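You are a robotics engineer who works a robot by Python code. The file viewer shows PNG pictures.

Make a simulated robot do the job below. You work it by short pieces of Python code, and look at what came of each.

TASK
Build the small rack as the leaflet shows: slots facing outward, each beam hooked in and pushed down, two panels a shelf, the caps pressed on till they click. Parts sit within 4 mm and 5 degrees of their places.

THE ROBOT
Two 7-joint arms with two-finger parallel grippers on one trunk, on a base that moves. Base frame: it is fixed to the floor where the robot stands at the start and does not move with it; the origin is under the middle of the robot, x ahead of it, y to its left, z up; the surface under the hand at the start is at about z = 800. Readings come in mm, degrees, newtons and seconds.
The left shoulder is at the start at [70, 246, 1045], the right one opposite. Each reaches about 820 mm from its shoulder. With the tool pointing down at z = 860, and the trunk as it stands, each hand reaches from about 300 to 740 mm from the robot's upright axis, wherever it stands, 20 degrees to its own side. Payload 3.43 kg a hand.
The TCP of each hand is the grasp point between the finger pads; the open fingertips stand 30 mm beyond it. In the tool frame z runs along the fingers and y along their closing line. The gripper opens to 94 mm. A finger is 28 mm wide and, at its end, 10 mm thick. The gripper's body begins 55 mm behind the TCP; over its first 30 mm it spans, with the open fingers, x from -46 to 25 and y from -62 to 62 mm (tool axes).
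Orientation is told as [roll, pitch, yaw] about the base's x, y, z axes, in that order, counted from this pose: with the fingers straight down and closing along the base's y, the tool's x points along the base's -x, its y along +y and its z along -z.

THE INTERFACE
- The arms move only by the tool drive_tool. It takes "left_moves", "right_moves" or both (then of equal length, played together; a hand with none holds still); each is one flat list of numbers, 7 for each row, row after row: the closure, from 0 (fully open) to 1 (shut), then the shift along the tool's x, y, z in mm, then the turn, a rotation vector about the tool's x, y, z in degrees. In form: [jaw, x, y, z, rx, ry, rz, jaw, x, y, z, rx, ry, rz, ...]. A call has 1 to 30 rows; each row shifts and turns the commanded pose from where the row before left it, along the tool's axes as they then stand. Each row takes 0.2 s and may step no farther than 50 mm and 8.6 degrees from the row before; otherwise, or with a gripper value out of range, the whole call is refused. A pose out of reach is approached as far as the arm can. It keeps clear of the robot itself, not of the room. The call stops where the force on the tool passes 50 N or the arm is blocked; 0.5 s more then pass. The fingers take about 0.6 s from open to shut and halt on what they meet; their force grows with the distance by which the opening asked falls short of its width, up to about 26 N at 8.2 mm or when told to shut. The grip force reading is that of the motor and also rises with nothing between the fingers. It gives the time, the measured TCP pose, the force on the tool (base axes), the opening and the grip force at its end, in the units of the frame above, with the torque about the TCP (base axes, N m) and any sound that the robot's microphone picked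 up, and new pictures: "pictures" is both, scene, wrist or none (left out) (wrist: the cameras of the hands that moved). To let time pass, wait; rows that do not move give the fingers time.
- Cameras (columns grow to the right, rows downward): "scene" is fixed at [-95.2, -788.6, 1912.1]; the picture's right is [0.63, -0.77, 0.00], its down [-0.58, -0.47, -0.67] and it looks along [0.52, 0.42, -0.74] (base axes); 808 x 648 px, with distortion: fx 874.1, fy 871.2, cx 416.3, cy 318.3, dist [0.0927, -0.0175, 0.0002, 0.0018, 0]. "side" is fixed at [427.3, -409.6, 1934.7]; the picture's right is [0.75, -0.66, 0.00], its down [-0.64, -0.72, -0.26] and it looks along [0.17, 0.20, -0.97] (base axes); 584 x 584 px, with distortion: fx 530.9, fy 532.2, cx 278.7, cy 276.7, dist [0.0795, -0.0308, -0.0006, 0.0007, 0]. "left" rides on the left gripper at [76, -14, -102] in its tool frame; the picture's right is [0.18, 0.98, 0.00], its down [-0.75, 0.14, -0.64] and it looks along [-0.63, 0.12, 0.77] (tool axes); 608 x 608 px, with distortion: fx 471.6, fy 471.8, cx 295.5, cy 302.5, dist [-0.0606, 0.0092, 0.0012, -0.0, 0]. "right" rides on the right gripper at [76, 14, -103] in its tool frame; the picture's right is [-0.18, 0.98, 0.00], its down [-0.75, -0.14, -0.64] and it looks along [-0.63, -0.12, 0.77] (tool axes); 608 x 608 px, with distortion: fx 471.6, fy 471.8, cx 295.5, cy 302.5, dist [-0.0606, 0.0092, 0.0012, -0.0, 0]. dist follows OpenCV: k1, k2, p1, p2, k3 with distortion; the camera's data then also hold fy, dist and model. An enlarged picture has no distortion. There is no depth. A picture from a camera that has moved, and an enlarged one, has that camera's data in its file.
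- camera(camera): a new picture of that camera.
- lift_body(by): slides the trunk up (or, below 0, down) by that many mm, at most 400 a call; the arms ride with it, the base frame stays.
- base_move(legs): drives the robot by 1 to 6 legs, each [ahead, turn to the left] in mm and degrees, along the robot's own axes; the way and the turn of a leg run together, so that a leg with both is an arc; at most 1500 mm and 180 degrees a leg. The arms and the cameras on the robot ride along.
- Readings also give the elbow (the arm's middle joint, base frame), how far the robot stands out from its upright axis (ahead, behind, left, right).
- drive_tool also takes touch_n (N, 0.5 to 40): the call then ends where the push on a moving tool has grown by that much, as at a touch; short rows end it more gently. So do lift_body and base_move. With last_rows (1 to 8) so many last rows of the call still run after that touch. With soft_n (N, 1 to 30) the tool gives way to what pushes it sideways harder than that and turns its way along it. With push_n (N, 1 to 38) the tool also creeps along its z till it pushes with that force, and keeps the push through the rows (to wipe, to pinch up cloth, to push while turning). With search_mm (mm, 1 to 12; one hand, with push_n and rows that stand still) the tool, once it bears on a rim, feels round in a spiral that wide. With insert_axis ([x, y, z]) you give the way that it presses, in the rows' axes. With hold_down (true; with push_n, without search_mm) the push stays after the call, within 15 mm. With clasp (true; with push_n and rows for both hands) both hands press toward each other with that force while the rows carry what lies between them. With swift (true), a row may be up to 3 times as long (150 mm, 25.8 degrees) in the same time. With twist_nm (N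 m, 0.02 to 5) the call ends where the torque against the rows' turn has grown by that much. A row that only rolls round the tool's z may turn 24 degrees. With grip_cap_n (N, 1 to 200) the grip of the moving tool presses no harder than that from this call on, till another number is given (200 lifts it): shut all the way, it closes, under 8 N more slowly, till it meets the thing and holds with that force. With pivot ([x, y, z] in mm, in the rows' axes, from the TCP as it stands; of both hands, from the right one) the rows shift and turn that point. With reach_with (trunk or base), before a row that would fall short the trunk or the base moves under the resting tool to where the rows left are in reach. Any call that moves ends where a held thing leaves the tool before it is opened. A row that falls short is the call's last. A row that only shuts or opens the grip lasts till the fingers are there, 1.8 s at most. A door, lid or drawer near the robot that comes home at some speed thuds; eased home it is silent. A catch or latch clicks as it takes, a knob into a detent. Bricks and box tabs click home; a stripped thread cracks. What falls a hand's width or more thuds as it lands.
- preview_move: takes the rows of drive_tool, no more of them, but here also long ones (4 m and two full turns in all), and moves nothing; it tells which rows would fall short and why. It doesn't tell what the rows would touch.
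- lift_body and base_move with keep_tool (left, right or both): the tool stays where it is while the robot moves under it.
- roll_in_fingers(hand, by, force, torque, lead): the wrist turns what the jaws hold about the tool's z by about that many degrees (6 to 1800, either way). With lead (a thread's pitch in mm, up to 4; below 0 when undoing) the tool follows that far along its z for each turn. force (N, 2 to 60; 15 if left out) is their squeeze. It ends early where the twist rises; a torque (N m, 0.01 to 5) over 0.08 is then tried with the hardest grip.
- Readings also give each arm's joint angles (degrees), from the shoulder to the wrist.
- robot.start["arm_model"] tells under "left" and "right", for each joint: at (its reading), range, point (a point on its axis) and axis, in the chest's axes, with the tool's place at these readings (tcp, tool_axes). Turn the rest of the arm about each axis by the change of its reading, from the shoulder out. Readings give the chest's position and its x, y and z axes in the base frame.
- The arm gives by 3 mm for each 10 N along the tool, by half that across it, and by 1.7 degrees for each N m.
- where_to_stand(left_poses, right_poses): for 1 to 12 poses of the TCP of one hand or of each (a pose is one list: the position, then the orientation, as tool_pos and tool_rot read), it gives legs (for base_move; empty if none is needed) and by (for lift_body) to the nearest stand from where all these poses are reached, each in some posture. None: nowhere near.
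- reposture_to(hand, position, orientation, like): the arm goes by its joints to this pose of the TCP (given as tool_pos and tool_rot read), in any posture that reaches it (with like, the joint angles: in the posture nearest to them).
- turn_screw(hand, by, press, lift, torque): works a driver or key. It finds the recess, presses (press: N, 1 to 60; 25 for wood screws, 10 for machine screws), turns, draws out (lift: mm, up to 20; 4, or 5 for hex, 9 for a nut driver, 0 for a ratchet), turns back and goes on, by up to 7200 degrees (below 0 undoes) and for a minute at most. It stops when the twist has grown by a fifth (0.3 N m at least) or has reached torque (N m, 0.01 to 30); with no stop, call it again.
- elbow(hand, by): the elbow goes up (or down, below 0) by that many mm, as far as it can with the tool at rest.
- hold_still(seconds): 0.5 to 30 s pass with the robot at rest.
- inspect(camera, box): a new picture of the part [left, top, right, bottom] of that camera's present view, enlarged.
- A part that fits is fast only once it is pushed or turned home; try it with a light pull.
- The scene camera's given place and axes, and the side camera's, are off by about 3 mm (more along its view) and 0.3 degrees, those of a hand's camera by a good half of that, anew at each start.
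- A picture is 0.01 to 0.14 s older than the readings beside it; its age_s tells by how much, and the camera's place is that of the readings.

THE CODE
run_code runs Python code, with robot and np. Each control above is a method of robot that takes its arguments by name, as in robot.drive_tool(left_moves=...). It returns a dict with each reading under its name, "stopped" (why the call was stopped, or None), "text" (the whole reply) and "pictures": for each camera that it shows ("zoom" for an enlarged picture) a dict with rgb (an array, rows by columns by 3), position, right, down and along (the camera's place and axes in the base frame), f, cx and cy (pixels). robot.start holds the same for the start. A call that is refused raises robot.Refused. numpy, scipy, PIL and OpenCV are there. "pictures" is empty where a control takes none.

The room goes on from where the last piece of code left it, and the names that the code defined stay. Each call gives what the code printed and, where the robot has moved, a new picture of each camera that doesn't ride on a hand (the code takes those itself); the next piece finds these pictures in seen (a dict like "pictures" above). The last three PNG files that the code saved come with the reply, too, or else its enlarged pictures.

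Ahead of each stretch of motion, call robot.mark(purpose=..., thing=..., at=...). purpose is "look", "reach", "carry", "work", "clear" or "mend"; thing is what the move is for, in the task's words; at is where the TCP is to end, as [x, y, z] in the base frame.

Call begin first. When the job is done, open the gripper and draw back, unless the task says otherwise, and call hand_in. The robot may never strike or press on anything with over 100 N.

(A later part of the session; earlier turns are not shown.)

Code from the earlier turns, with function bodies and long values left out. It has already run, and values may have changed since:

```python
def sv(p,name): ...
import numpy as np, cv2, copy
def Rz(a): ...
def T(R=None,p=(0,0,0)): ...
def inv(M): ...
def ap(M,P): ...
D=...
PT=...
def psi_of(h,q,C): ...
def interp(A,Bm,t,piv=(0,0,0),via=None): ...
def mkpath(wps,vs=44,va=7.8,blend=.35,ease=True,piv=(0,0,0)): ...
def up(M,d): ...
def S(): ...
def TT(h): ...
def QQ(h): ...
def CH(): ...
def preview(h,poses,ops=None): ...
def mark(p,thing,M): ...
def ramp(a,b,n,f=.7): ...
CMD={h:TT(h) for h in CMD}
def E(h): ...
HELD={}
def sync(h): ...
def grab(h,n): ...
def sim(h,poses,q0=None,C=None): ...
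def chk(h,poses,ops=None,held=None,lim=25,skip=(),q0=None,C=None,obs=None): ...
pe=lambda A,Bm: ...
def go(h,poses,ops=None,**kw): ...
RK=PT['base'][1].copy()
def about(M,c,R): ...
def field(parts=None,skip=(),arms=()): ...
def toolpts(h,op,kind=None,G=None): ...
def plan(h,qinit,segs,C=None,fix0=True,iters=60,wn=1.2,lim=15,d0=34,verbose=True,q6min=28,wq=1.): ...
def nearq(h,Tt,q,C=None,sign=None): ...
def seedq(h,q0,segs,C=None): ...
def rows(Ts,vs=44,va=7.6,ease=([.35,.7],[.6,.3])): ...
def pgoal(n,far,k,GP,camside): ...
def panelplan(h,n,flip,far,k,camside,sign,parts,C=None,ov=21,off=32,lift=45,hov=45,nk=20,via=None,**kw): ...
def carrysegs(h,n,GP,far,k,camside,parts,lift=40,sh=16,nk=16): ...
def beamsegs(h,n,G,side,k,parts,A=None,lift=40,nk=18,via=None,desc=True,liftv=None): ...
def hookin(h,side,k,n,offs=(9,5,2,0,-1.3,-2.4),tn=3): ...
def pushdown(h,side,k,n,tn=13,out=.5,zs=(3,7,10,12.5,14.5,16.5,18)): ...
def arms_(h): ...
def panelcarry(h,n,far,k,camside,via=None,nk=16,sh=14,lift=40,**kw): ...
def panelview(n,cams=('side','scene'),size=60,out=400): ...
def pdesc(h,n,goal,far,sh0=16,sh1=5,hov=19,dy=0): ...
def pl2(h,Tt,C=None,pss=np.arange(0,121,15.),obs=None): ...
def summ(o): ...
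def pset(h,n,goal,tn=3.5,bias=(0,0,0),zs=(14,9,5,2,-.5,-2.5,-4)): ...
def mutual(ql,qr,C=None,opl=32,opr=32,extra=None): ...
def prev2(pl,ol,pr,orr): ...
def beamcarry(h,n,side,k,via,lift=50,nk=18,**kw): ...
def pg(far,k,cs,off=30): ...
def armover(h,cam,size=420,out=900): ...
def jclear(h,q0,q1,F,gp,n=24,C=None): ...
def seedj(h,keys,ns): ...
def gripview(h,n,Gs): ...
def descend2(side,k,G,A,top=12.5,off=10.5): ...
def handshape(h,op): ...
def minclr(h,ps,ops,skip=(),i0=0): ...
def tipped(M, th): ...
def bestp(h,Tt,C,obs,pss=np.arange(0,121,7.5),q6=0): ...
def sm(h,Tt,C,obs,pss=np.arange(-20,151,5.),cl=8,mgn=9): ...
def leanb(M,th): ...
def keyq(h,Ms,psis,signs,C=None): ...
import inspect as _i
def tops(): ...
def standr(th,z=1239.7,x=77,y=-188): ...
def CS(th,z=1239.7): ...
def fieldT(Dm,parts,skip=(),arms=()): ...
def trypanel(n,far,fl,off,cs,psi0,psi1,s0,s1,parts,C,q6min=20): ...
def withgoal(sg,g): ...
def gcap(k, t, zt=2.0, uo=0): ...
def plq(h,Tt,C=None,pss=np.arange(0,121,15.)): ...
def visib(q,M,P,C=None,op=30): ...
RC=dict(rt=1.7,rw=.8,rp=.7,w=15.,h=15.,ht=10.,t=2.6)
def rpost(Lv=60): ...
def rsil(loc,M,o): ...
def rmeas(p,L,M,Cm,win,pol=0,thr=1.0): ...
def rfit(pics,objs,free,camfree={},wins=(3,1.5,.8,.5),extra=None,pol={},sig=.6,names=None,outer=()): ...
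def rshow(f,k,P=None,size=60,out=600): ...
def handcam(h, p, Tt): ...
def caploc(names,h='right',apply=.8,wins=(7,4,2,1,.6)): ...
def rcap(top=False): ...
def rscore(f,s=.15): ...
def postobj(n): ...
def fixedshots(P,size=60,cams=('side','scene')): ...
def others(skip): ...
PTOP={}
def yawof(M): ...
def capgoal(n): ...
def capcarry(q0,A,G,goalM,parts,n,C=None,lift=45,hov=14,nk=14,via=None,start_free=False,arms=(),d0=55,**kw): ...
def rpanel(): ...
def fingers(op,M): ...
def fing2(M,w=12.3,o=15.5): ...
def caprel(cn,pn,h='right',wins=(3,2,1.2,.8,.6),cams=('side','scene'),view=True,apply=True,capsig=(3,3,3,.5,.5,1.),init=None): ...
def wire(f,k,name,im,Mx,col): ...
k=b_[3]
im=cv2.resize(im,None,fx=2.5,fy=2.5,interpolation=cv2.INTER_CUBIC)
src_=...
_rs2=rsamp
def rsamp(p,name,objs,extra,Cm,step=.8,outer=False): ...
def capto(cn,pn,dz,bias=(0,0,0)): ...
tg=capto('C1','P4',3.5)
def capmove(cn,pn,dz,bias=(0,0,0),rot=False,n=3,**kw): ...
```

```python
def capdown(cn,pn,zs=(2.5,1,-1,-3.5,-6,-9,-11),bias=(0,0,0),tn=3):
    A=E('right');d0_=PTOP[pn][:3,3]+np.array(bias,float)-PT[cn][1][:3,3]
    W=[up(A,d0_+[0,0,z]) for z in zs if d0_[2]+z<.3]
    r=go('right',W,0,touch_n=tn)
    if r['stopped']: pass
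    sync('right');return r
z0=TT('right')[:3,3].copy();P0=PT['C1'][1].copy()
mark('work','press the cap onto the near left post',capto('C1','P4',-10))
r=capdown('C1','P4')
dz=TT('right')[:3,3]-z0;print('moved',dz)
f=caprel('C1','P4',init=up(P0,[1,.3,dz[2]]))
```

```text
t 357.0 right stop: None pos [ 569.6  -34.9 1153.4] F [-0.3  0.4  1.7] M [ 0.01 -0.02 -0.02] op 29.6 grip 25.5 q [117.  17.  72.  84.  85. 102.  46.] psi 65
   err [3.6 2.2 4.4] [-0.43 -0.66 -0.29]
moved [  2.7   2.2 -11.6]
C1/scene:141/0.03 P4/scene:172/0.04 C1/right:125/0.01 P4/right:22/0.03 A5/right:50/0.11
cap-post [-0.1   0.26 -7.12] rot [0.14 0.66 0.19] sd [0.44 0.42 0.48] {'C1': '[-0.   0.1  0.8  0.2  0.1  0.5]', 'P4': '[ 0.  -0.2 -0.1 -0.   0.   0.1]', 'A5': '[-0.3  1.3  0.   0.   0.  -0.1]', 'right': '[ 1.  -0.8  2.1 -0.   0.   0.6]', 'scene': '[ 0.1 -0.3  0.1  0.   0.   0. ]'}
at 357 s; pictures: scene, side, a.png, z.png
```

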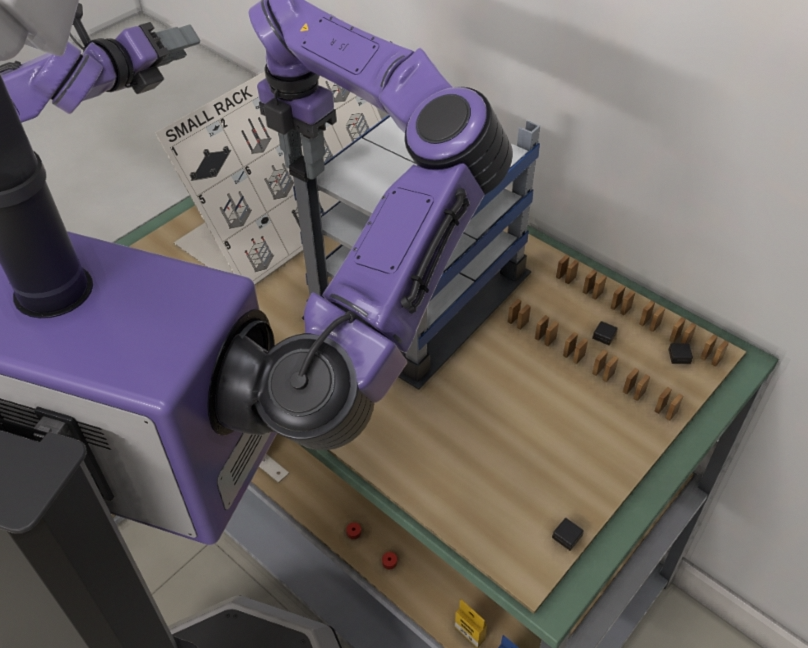

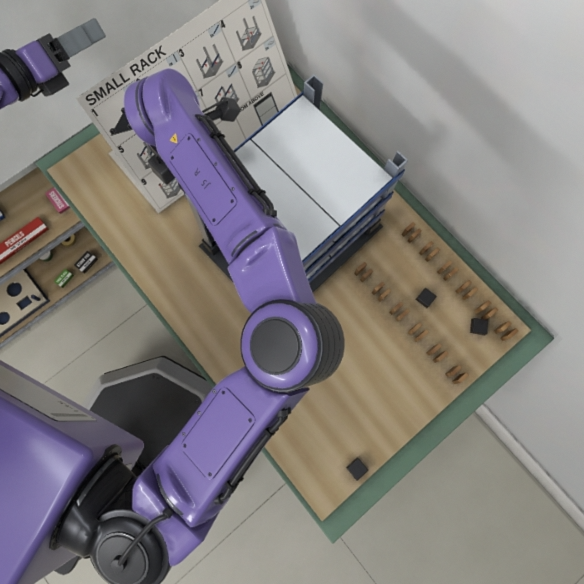

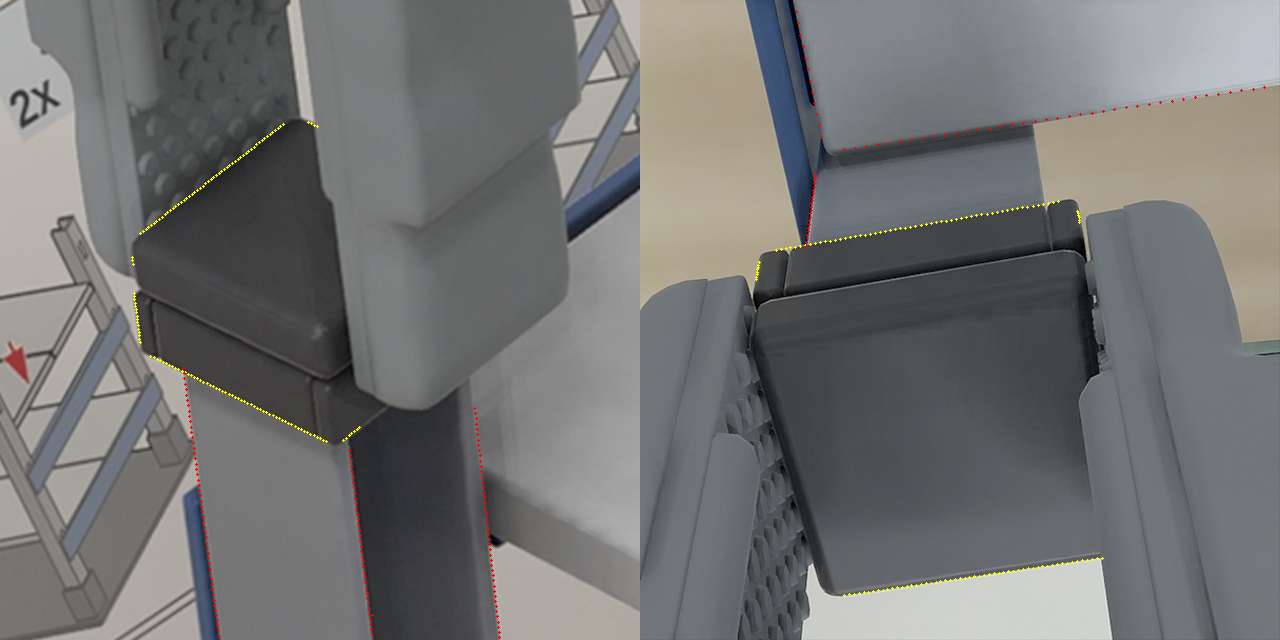

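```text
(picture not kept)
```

```python
A=E('right');z0=TT('right')[2,3];P0=PT['C1'][1].copy()
r=go('right',[up(A,-z) for z in (2,4,6,8,10,12,14)],0,touch_n=22)
print(r['text'][-600:])
dz=TT('right')[2,3]-z0;print(dz)
f=caprel('C1','P4',init=up(P0,max(dz,-4)))
```

```text
t 358.9 right stop: stopped in row 7 (right hand): the force on the tool changed by as much as was asked; the commanded pose now lies on the row's line, as far along as the tool got pos [ 569.3  -34.3 1153.4] F [-0.6  0.9  1.8] M [-0.04  0.04  0.05] op 29.6 grip 25.9 q [117.  18.  72.  84.  85. 102.  46.] psi 65
   >> heard: snap
   >> stopped in row 7 (right hand): the force on the tool changed by as much as was asked; the commanded pose now lies on the row's line, as far along as the tool got
   err [ 3.3  2.7 14.6] [-0.15 -0.56 -0.58]
25.9
right_joint angles: [116.8, 17.6, 71.9, 83.9, 85.1, 101.5, 46.5]
right_elbow: [494.1, -364.0, 1362.2]
right joints allow a turn about the tool's z of: [120.0, -210.0]
trunk travel left (down, up): [-824.0, 16.0]
robot x, y, heading: [76.1, -190.1, 20.3]
stands out: [646.0, 272.0, 574.0, 380.0]
chest position: [79.9, -188.9, 1242.7]
chest axes: [[0.9376, 0.3477, 0.0004], [-0.3477, 0.9376, -0.0001], [-0.0004, 0.0, 1.0]]
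heard: snap
stopped in row 7 (right hand): the force on the tool changed by as much as was asked; the commanded pose now lies on the row's line, as far along as the tool got
0.0
C1/scene:142/0.03 P4/scene:166/0.03 C1/right:126/0.02 P4/right:20/0.03 A5/right:47/0.12
cap-post [-0.04  0.28 -8.43] rot [0.46 0.95 0.26] sd [0.45 0.42 0.53] {'C1': '[ 0.4 -0.4 -1.3  0.3  0.3  0.2]', 'P4': '[ 0.3 -0.5 -0.   0.   0.   0.1]', 'A5': '[ 0.1  1.2  0.   0.   0.  -0.1]', 'right': '[0.8 0.7 0.3 0.  0.  0.3]', 'scene': '[-0.4 -0.   0.   0.   0.   0. ]'}
at 359 s; pictures: scene, side, a.png, z.png
```

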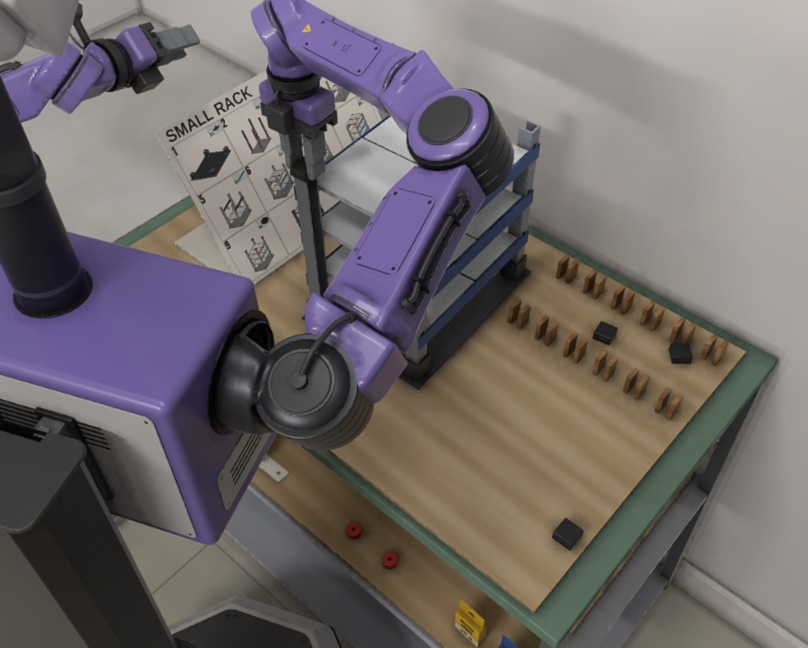

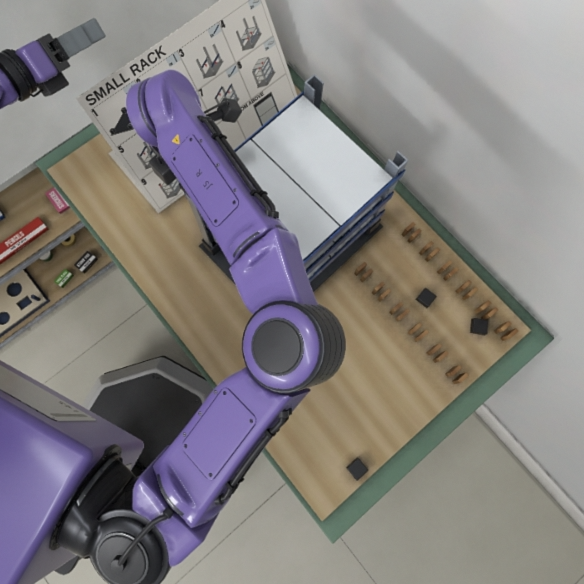

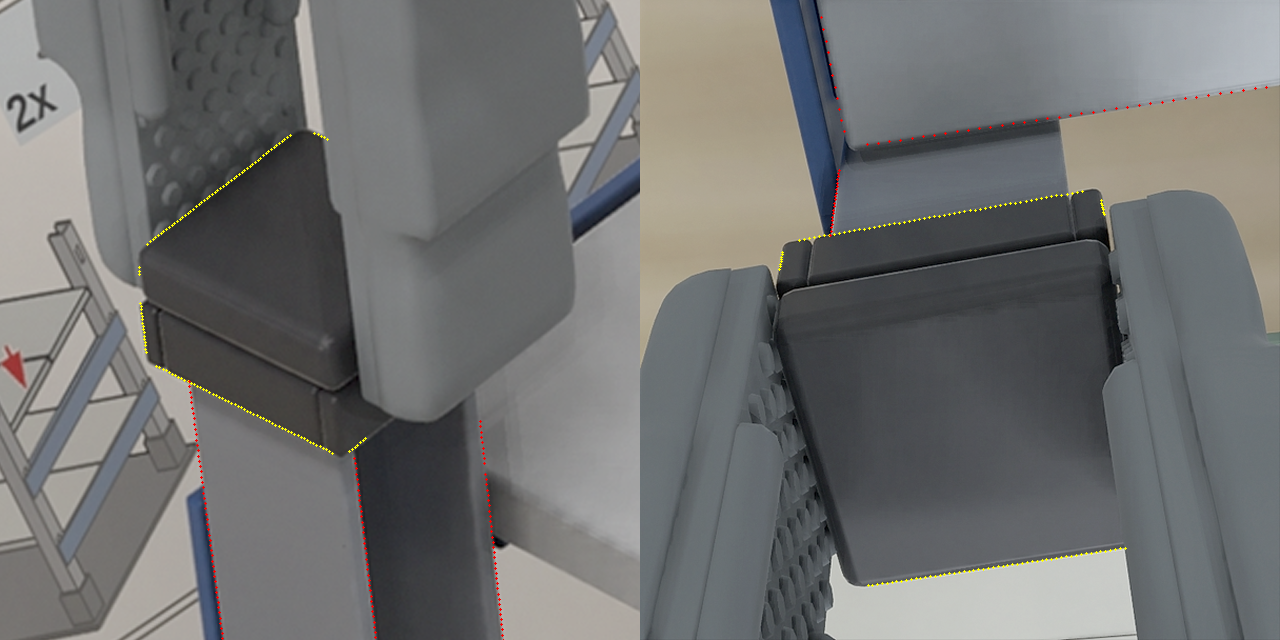

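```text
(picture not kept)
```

```python
RC.update(h=16.8,ht=9.,rt=1.6);D['ch']=16.8
HELD.pop('right',None);A=E('right')
def capreach(A,q0,tg,qhint,parts,C=None,hov=40,nk=13,op=44,arms=(),d0=50,mid=None,rise=35,**kw):
    C=CH() if C is None else C;F=field(parts,arms=arms);gp=toolpts('right',op)
    sg=[dict(n=1,goal=up(A,rise),start=A,F=F,g=gp,free=False),dict(n=nk,goal=up(tg,hov+45),F=F,g=gp),dict(n=1,goal=up(tg,hov),F=F,g=gp,free=False)]
    k0=nearq('right',sg[0]['goal'],np.array(q0,float),C);k1=nearq('right',sg[1]['goal'],np.array(qhint,float),C);k2=nearq('right',sg[2]['goal'],k1,C)
    m_=nearq('right',T(interp(A,tg,.5)[:3,:3],mid),(k0+k1)/2,C) if mid is not None else (k0+k1)/2
    p=plan('right',seedj('right',[q0,k0,m_,k1,k2],[1,nk//2,nk-nk//2,1]),sg,C,d0=d0,**kw);print('    psi',[round(psi_of('right',q,C)) for q in p['Q'][::2]]);return p
GC=gcap(0,0,zt=4.5);c2=PT['C2'][1]@GC
p=capreach(A,QQ('right'),c2,[113,127,40,117,38,84,-1],PT,mid=[550,-300,1190],arms=arms_('left'),nk=15);p['T'][0]=A;pshow(p,2)
ps=[A]+rows(p['T'],ease=([.25,.5,.8],[.7,.45,.22]));chk('right',ps,44,lim=40);print(minclr('right',ps,44,i0=4));preview('right',ps,44)
qg=sim('right',ps+[up(c2,20),c2])[0][-1];print(np.round(qg))
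pp_=capcarry(qg,c2,GC,capgoal('P1'),PT,'C2',nk=11);print(visib(pp_['Q'][-1],pp_['T'][-1],capgoal('P1')[:3,3]+[0,0,15]))
```

```text
plan cost 21 it 8 clr 30 arm 50 marg (14.7, 'q2@16') null 10 len 16.4 q [117.  18.  72.  84.  85. 102.  46.] [115. 132.  47. 123.  34.  95.  -8.]
    psi [65, 66, 70, 76, 84, 91, 98, 100, 98]
[ 566.  -37. 1187.] [-0.  0. -1.] [ 1.   0.1 -0. ] [120.  18.  73.  82.  87. 106.  43.] [99. 50.]
[ 571.  -93. 1218.] [-0.  0. -1.] [ 1.   0.1 -0. ] [124.  29.  74.  90.  87. 108.  39.] [47. 50.]
[ 584. -174. 1217.] [-0.   0.1 -1. ] [ 1.   0.1 -0. ] [127.  44.  71. 100.  85. 109.  34.] [62. 50.]
[ 593. -260. 1198.] [-0.   0.1 -1. ] [ 1.   0.1 -0. ] [130.  60.  67. 109.  81. 111.  27.] [43. 50.]
[ 591. -339. 1151.] [-0.   0.1 -1. ] [ 1.  0. -0.] [131.  77.  61. 116.  72. 113.  20.] [37. 50.]
[ 575. -411. 1085.] [-0.   0.1 -1. ] [ 1.  0. -0.] [129.  95.  58. 123.  59. 115.  11.] [82. 50.]
[ 544. -486. 1022.] [-0.   0.1 -1. ] [ 1. -0. -0.] [121. 112.  59. 127.  46. 115.   0.] [82. 50.]
[ 501. -557.  964.] [-0.  0. -1.] [ 1. -0. -0.] [113. 128.  59. 128.  38. 108.  -9.] [82. 50.]
[ 484. -579.  887.] [ 0.  0. -1.] [ 1. -0.  0.] [115. 132.  47. 123.  34.  95.  -8.] [99. 50.]
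rows 22 margin (13.2, 'q2@21') maxstep 8 min|q6| 98
  hand-C1 6.8@1; hand-P4 9.9@0; hand-A5 24.1@0; hand-B6 25.7@0; hand-C2 28.6@21; hand-P1 29.3@9
  q first [116.5  18.2  72.4  84.9  85.6 101.2  46.4] last [117.4 133.8  46.  122.6  31.6  98.  -10.1] psi [66, 65, 68, 73, 79, 87, 94, 101, 102, 101, 100]
(29.3, 'P1', 9)
preview: every row is in reach
[121. 134.  38. 118.  30.  92.  -8.]
plan cost 17 it 7 clr 42 arm 50 marg (13.2, 'q2@0') null 6 len 12.3 q [121. 134.  38. 118.  30.  92.  -8.] [124.  56.  72. 113.  74. 114.  34.]
    psi [100, 101, 101, 99, 91, 83, 78]
{'side': (-16, 0), 'scene': (48, 4)}
at 359 s; pictures: scene, side
```

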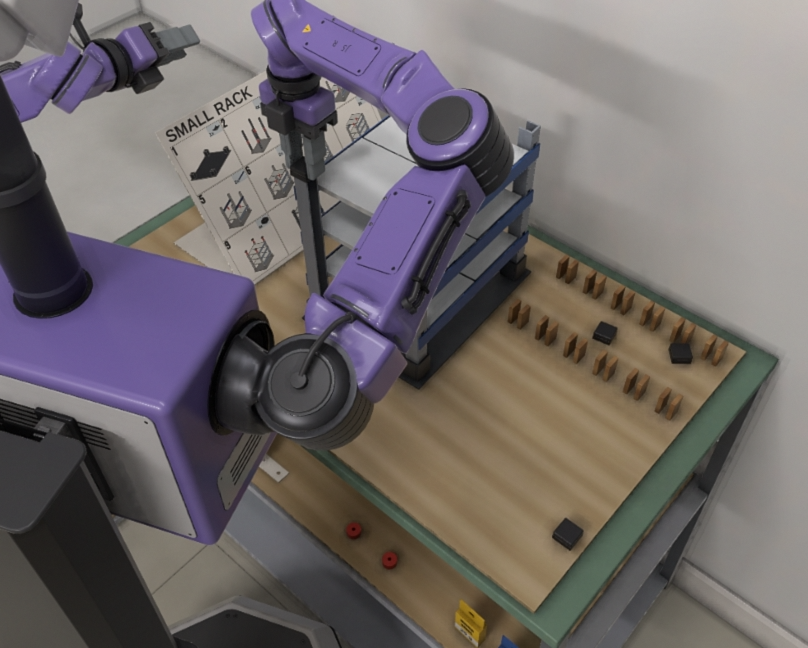

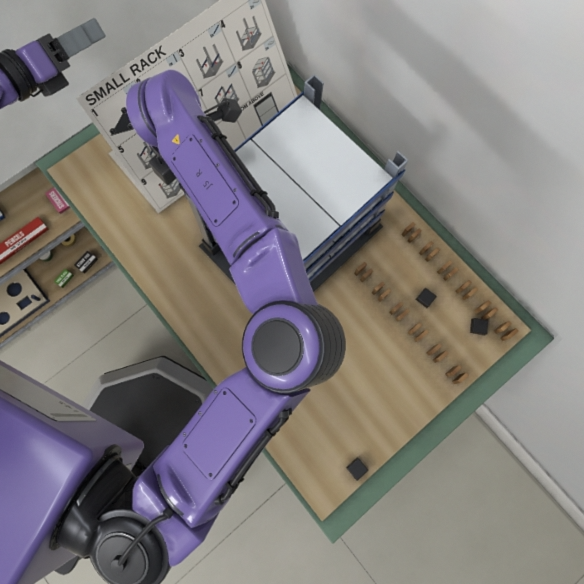

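```python
mark('reach','cap for the near right post',c2)
r=go('right',ps,44)
def capcheck(cn,pn):
    Mp=PTOP[pn];pics=fixedshots(Mp[:3,3],70);ex=others([cn,pn])
    f=rfit(pics,{cn:(rcap(),PT[cn][1]),pn:(rpost(),Mp)},{cn:[2,2,2,1.5,1.5,2],pn:[2,2,.01,.1,.1,.5]},wins=(2,1.2,.8,.6),extra=ex,pol={cn:1},sig=.3,outer=[cn])
    Mc=f['ob'][cn][1];print(cn,f['st'],'cap-post',np.array2string(Mc[:3,3]-f['ob'][pn][1][:3,3],precision=2),'tilt',np.round(np.degrees(Mc[:2,2]),2),'yaw',round(yawof(Mc)-yawof(f['ob'][pn][1]),2),'in rack',np.round(ap(inv(RK),Mc[:3,3]),1));PT[cn]=('cap',Mc)
    return [rshow(f,k,Mp[:3,3]-[0,0,3],64,450) for k in range(2)]
ims=capcheck('C1','P4');sv(np.hstack(ims),'b.png')
f=caploc(['C2'],apply=1.,wins=(7,5,3,2,1.2,.8));print(pe(E('right'),PT['C2'][1]@GC))
```

```text
t 364.0 right stop: None pos [ 484.7 -582.8  890.9] F [-0.1  0.2  0.2] M [ 0.02  0.02 -0.05] op 44.0 grip 0.1 q [116. 134.  47. 123.  32.  97. -10.] psi 99
   err [ 0.9 -3.7  4.3] [-0.52 -0.79 -0.57]
C1 C1/side:242/0.05 P4/side:159/0.11 C1/scene:257/0.03 P4/scene:177/0.04 cap-post [-0.59 -0.74 -8.48] tilt [0.2 0.3] yaw -0.45 in rack [-140.    99.7  307.4]
C2/right:202/0.03 seen-tracked [-1.1  -4.45  2.98] [-0.12  0.05  0.02] seen-read [-1.4 -3.   1.3] {'C2': '[ 0.01  0.03 -0.    0.    0.    0.07]'}
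[-0.56 -6.7  45.63] [-0.34 -0.28 -0.29]
at 364 s; pictures: scene, side, b.png, a.png, z.png
```

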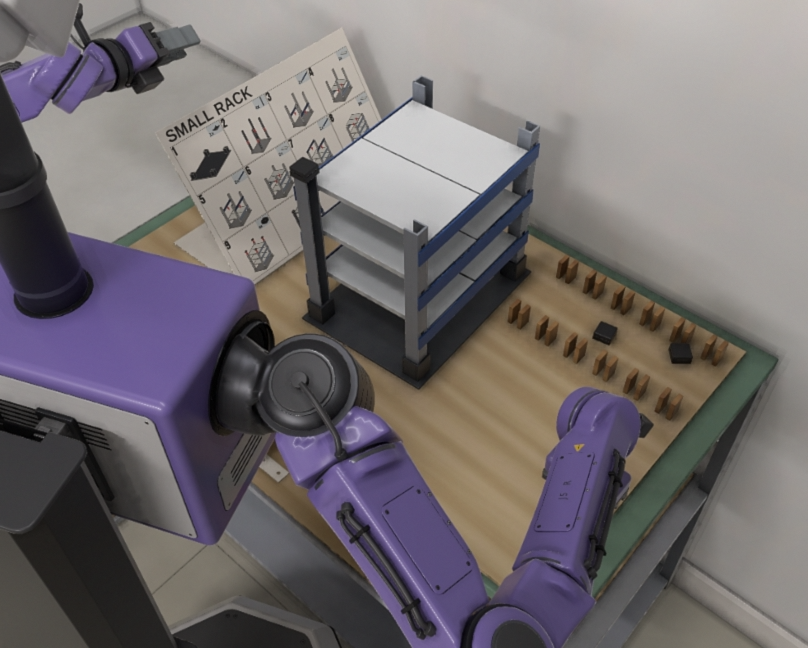

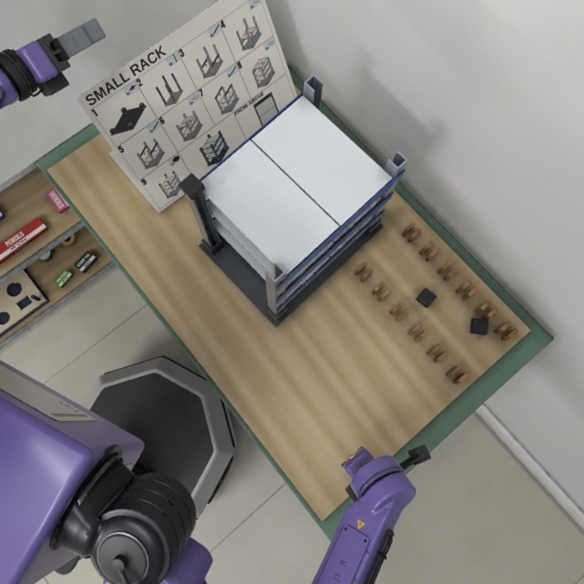

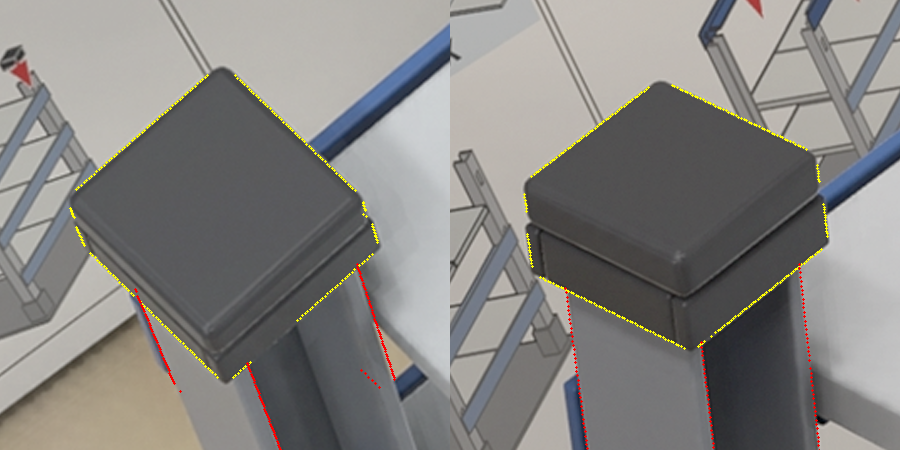

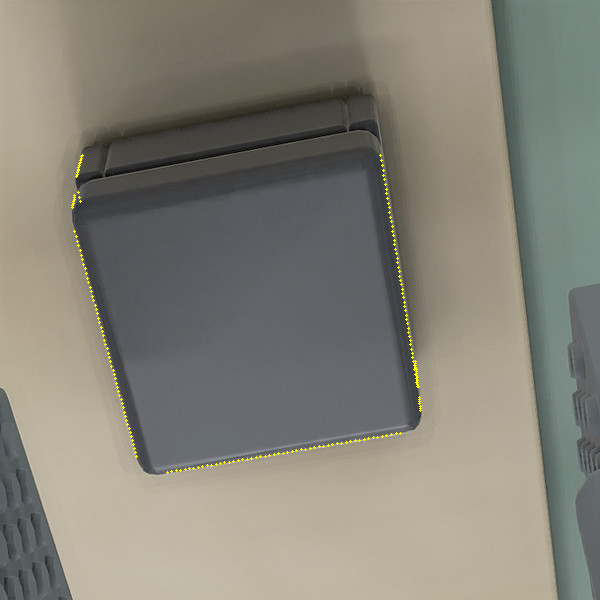

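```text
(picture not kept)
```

```python
GC=gcap(0,0,zt=4.);c2=PT['C2'][1]@GC
ps=mkpath([E('right'),up(c2,20),c2],vs=15,blend=.3,ease=([.6],[.6,.3]))
r=go('right',ps,ramp(44,41,len(ps),1))
f=caploc(['C2'],apply=.8,wins=(4,3,2,1.2,.8));print(pe(E('right'),c2))
```

```text
t 365.7 right stop: None pos [ 488.9 -574.   845.1] F [0.  0.3 0.6] M [ 0.01 -0.01 -0.03] op 40.9 grip 0.1 q [122. 133.  37. 118.  29.  91.  -6.] psi 100
   err [ 5.1  5.1 -1. ] [-0.52 -0.79 -0.63]
C2/right:261/0.07 seen-tracked [ 3.04  2.7  -0.94] [ 0.03 -0.04 -0.06] seen-read [-2.  -2.4  0. ] {'C2': '[-0.02 -0.02  0.    0.    0.    0.48]'}
[ 2.43  2.16 -0.75] [ 0.02 -0.03 -0.05]
at 366 s; pictures: scene, side, a.png, z.png
```

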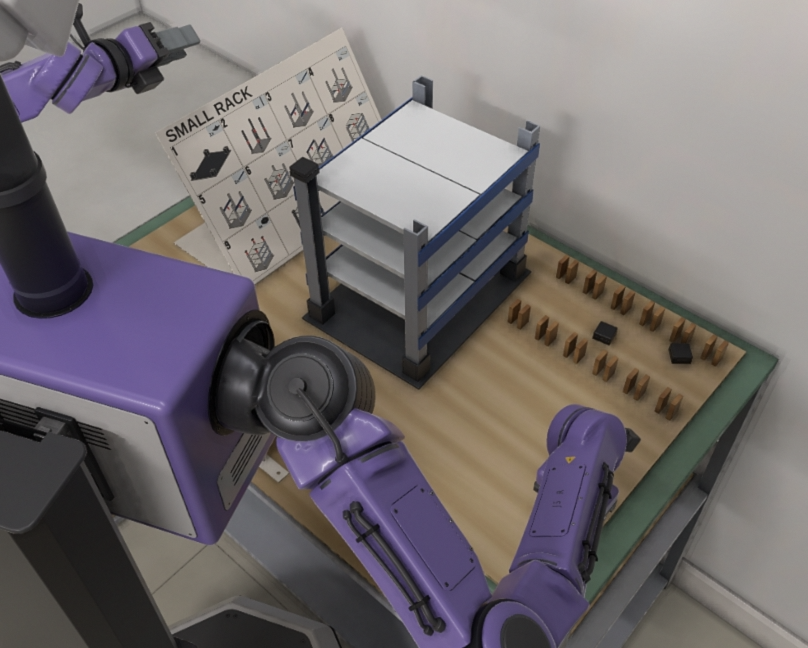

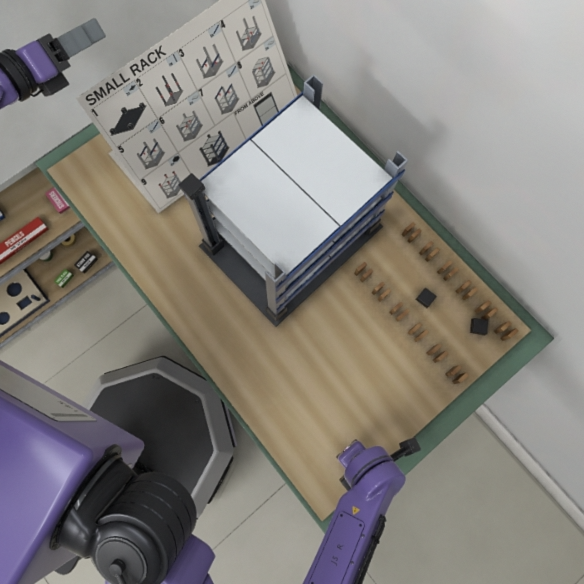

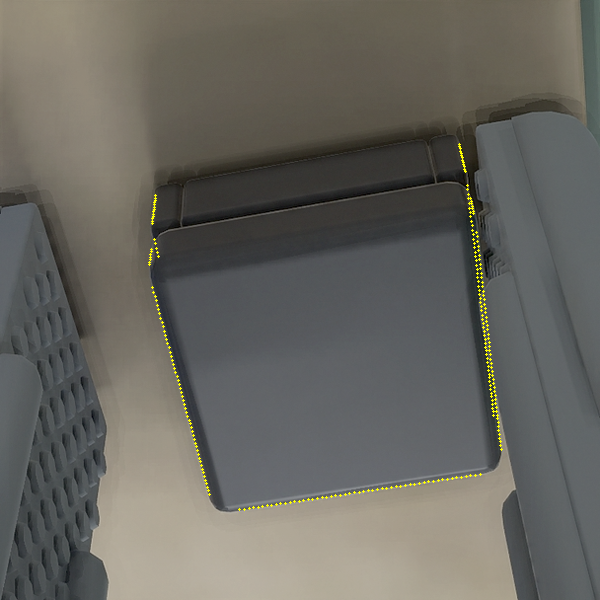

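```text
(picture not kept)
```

```python
r=go('right',[up(c2,[0,-1.2,0])]*2,[36,0]);CMD['right']=c2.copy()
grab('right','C2');G=HELD['right'][1]
p=capcarry(QQ('right'),E('right'),G,capgoal('P1'),PT,'C2',hov=14,nk=11);p['T'][0]=E('right')
ps=rows(p['T'],ease=([.2,.45,.75],[.7,.45,.22]));chk('right',ps,0,lim=40);mc=minclr('right',ps[:-3],0,i0=3);print(mc)
if 28<S()['right_opening']<31 and preview('right',ps,0) and mc[0]>22:
    mark('carry','cap for the near right post',capgoal('P1')@G)
    r=go('right',ps,0);sync('right')
    f=caprel('C2','P1',wins=(6,4,2.5,1.5),apply=False,view=False);f=caprel('C2','P1',init=f['new'])
```

```text
t 366.3 right stop: None pos [ 485.4 -577.3  845.7] F [-0.4 -0.5 -0.3] M [0.01 0.01 0.02] op 30.0 grip 25.6 q [121. 134.  38. 118.  29.  91.  -7.] psi 100
   err [ 1.6  3.  -0.4] [-0.42 -0.79 -0.63]
plan cost 17 it 7 clr 42 arm 50 marg (13.2, 'q2@0') null 6 len 12.3 q [121. 134.  38. 118.  29.  91.  -7.] [124.  56.  73. 113.  73. 114.  35.]
    psi [100, 100, 101, 99, 91, 83, 79]
rows 16 margin (13.6, 'q2@0') maxstep 8 min|q6| 93
  part-table 8.5@0; hand-table 12.5@0; part-P1 15.2@15; hand-P1 19.4@15
  q first [120.  133.4  40.  118.9  30.9  93.   -8.4] last [125.7  56.   70.3 112.9  74.8 112.8  35.1] psi [99, 100, 101, 101, 96, 88, 80, 78]
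(30.0, 'P1', 11)
preview: every row is in reach
t 370.1 right stop: None pos [ 571.6 -233.2 1176.7] F [0.6 0.5 0. ] M [0.   0.   0.01] op 30.0 grip 26.2 q [126.  55.  70. 113.  75. 112.  36.] psi 77
   err [-0.7  4.5 -0.2] [-0.48 -0.52 -0.29]
C2/scene:155/0.05 P1/scene:144/0.10 C2/right:132/0.20 P1/right:82/0.05 A5/right:38/0.10
cap-post [-4.82  2.61 15.09] rot [ 0.17  0.33 -0.83] sd [0.43 0.81 0.37] {'C2': '[-4.3  1.1  1.   0.3  0.5 -0.8]', 'P1': '[ 0.4  0.  -0.2 -0.1 -0.  -0. ]', 'A5': '[-0.7 -0.   0.   0.   0.   0. ]', 'right': '[-0.2  0.3  1.3 -0.3  0.3 -0.7]', 'scene': '[ 0.  -0.   0.3  0.   0.   0. ]'}
C2/scene:155/0.04 P1/scene:142/0.09 C2/right:132/0.05 P1/right:43/0.07 A5/right:34/0.05
cap-post [-4.79  2.62 15.01] rot [ 0.29  0.64 -0.76] sd [0.45 0.81 0.38] {'C2': '[ 0.2 -0.  -0.2  0.1  0.3  0.1]', 'P1': '[ 0.2 -0.  -0.1 -0.  -0.1  0.1]', 'A5': '[-0.5 -0.   0.   0.   0.  -0. ]', 'right': '[ 4.3  0.4  1.5 -0.3 -0.   0.5]', 'scene': '[-0.1  0.   0.2  0.   0.   0. ]'}
at 370 s; pictures: scene, side, a.png, z.png
```

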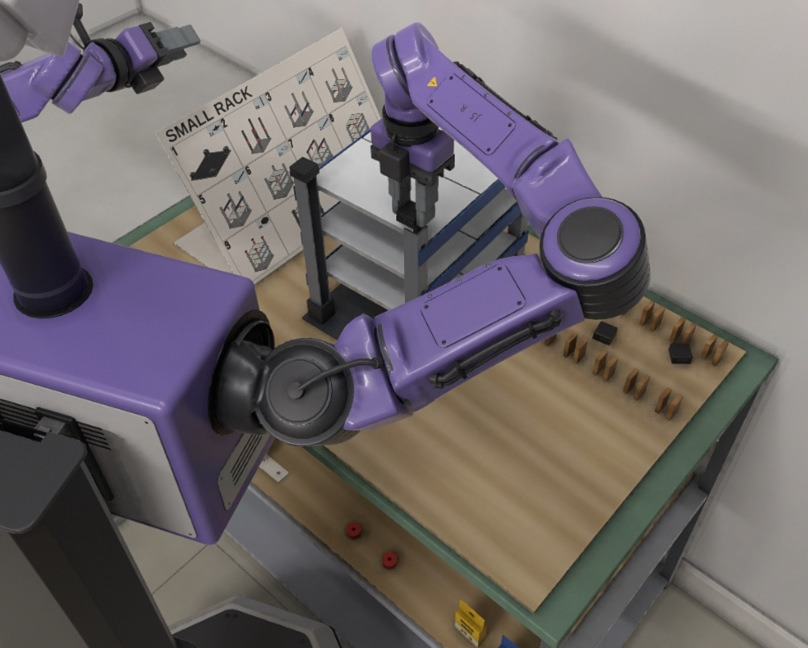

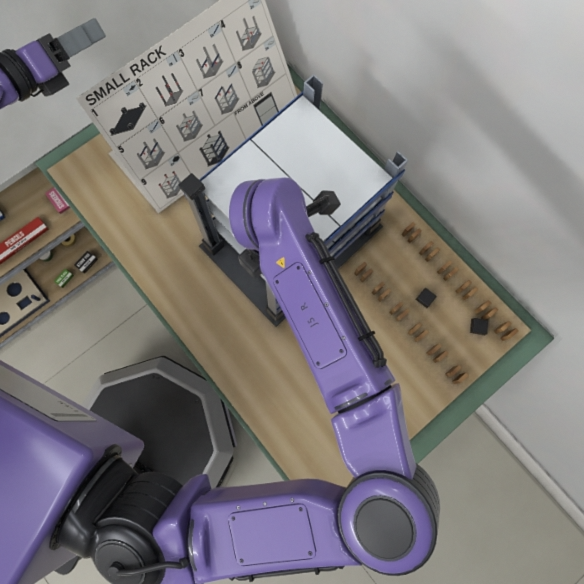

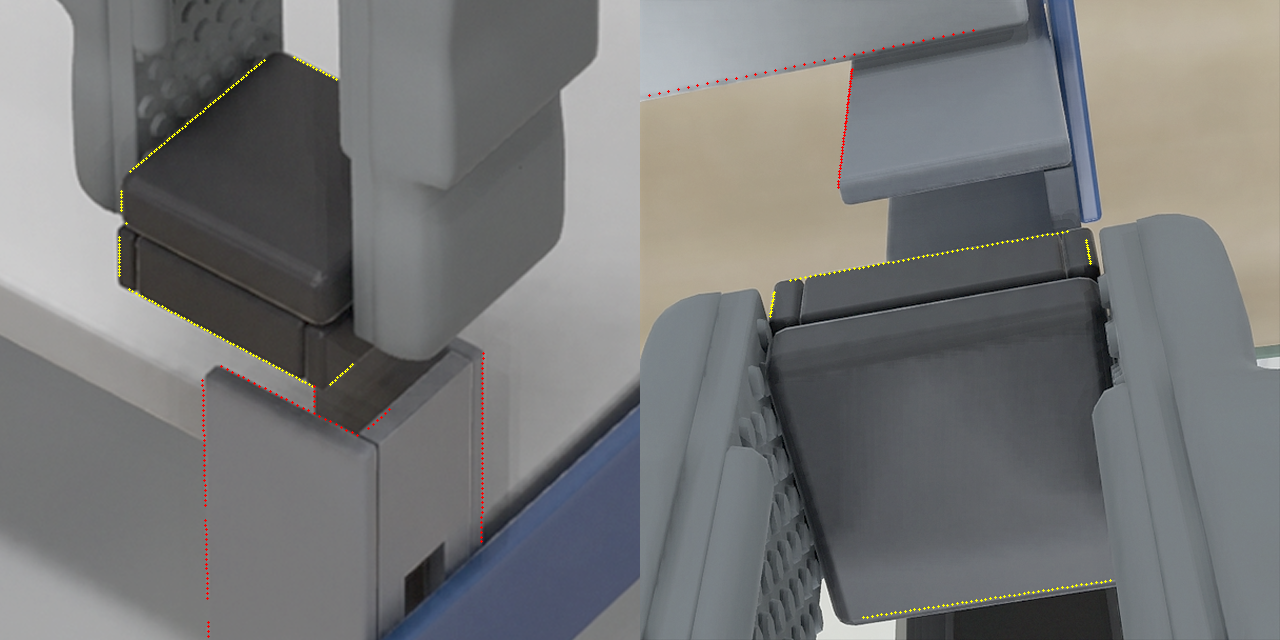

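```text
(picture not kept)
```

```python
def wsheet(f,k,box=(100,40,560,340),z=2.4,names=None):
    p=f['pics'][k];im=(255*(p['rgb'][box[1]:box[3],box[0]:box[2]]/255.)**.55).astype(np.uint8);im=cv2.resize(im,None,fx=z,fy=z,interpolation=cv2.INTER_CUBIC);Mx=np.array([[z,0,-box[0]*z+z/2-.5],[0,z,-box[1]*z+z/2-.5]])
    for n in names or [n for n in f['ob'] if n[0]!='A']:wire(f,k,n,im,Mx,(255,0,0) if n[0]=='P' else (255,255,0))
    return im
sv(wsheet(f,1,z=3),'a.png')
for m in f['ms']:
    if m['name'][0]=='C':
        key=np.round(m['L'][:,3:9]).astype(int);ks_=sorted(set(map(tuple,np.c_[key,m['L'][:,10]])))
        print(f['pics'][m['k']]['cam'],[(tuple(int(v) for v in k_),int((np.c_[key,m['L'][:,10]]==k_).all(1).sum()),round(float(m['r'][(np.c_[key,m['L'][:,10]]==k_).all(1)].mean()),2)) for k_ in ks_])
```

```text
scene [((0, 0, 1, -1, 1, 0, 0), 7, 0.12), ((0, 0, 1, -1, 1, 0, 1), 13, -0.18), ((0, 1, 0, -1, 0, -1, 1), 57, 0.01), ((0, 1, 0, 1, 0, 1, 0), 14, -0.03), ((1, 0, 0, 0, -1, -1, 1), 10, 0.12), ((1, 0, 0, 0, 1, 1, 0), 53, 0.04), ((1, 0, 0, 0, 1, 1, 1), 1, -0.12)]
right [((0, 0, 1, 1, -1, 0, 1), 11, -0.71), ((0, 0, 1, 1, 1, 0, 1), 11, -0.05), ((0, 1, 0, -1, 0, 1, 0), 53, -0.08), ((0, 1, 0, 1, 0, -1, 1), 57, -0.0)]
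at 370 s; pictures: a.png
```

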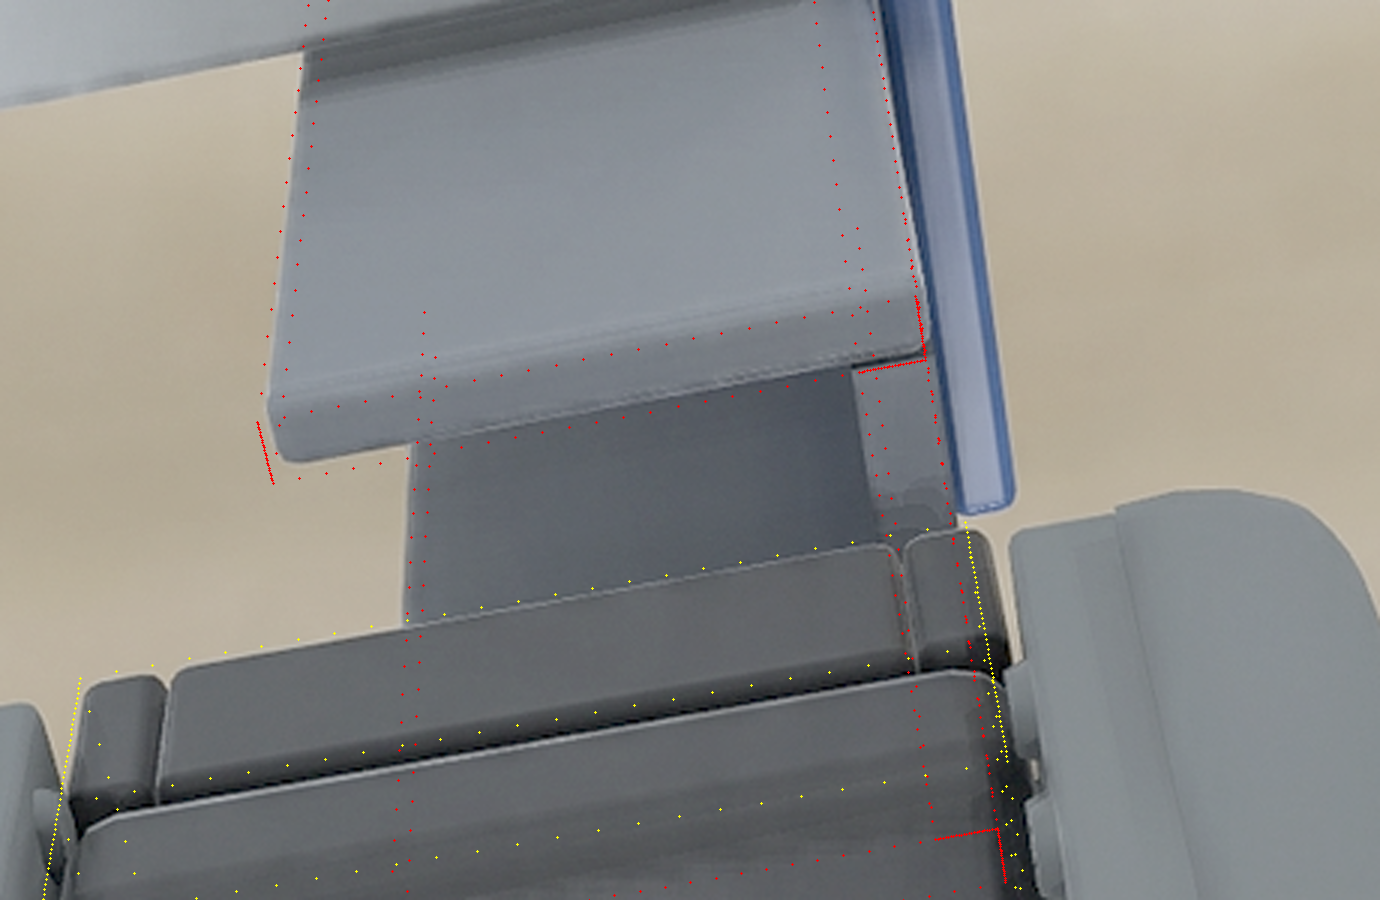

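```python
PT['C2']=('cap',up(PT['C2'][1],[-.3,-.25,.2]));CMD['right']=up(CMD['right'],[-.3,-.25,.2])
# the camera fit says where the hand really is relative to the cap
Tt=f['Cs'][-1]@inv(f['pics'][-1]['Cm'])@(f['pics'][-1]['Cm']@inv(handcam('right',f['pics'][-1],np.eye(4))))
Gn=inv(f['ob']['C2'][1])@Tt;print(np.round(Gn[:3,3],2),np.round(HELD['right'][1][:3,3],2))
Gn=T(HELD['right'][1][:3,:3],[Gn[0,3],HELD['right'][1][1,3],Gn[2,3]]);HELD['right']=('C2',Gn);CMD['right']=PT['C2'][1]@Gn
A=E('right');tg=up(about(A,PT['C2'][1][:3,3],Rz(.6)),PTOP['P1'][:3,3]+[0,0,4]-PT['C2'][1][:3,3])
r=go('right',[interp(A,tg,t) for t in (.45,.85,1)],0);sync('right')
f=caprel('C2','P1');sv(wsheet(f,1,z=2.4),'b.png')
```

```text
[ 3.8 -0.8 35.6] [ 0.  0. 34.]
t 371.0 right stop: None pos [ 577.9 -236.6 1165. ] F [0.3 0.  0.5] M [-0.04  0.01 -0.04] op 30.0 grip 26.4 q [125.  56.  69. 113.  74. 111.  36.] psi 77
   err [ 1.4  1.1 -3.5] [-0.67 -1.15  0.47]
C2/scene:127/0.04 P1/scene:95/0.17 C2/right:110/0.03 P1/right:37/0.05 A5/right:44/0.08
cap-post [ 1.44 -0.59  3.27] rot [ 0.52  0.48 -0.55] sd [0.52 0.43 0.75] {'C2': '[ 1.7 -0.7 -0.7  0.2 -0.2 -0.4]', 'P1': '[ 0.3 -0.1  0.   0.  -0.   0. ]', 'A5': '[-0.9  0.2  0.1  0.   0.   0. ]', 'right': '[ 0.1 -0.5 -3.2 -0.3 -0.1 -0.3]', 'scene': '[ 0.  0. -0.  0.  0.  0.]'}
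at 371 s; pictures: scene, side, a.png, z.png, b.png
```

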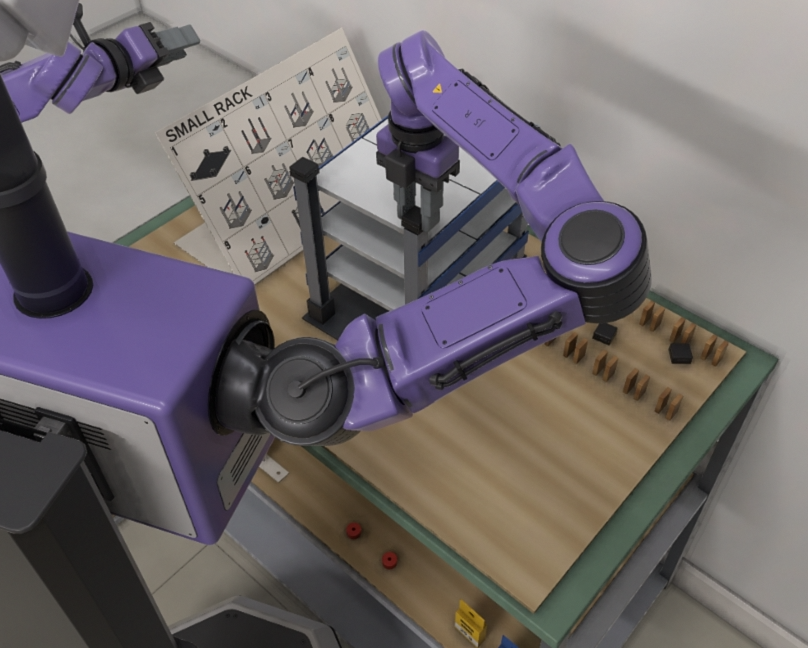

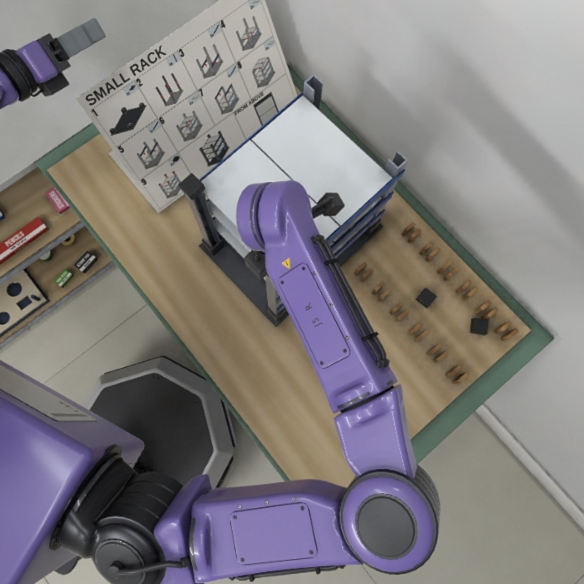

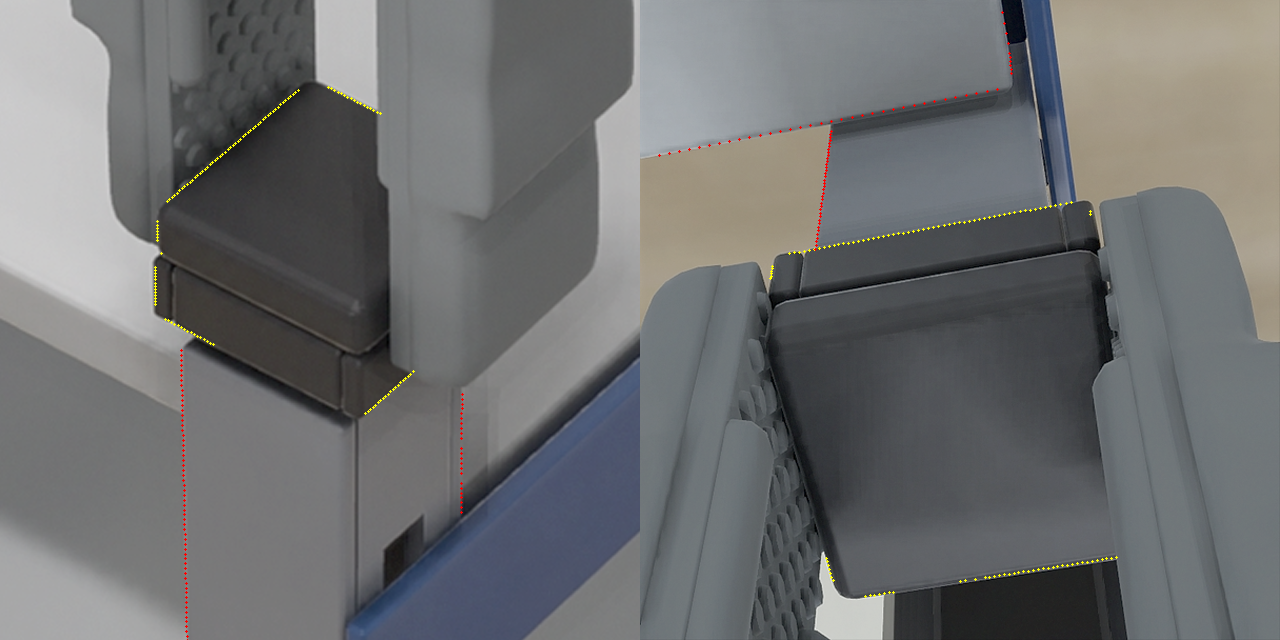

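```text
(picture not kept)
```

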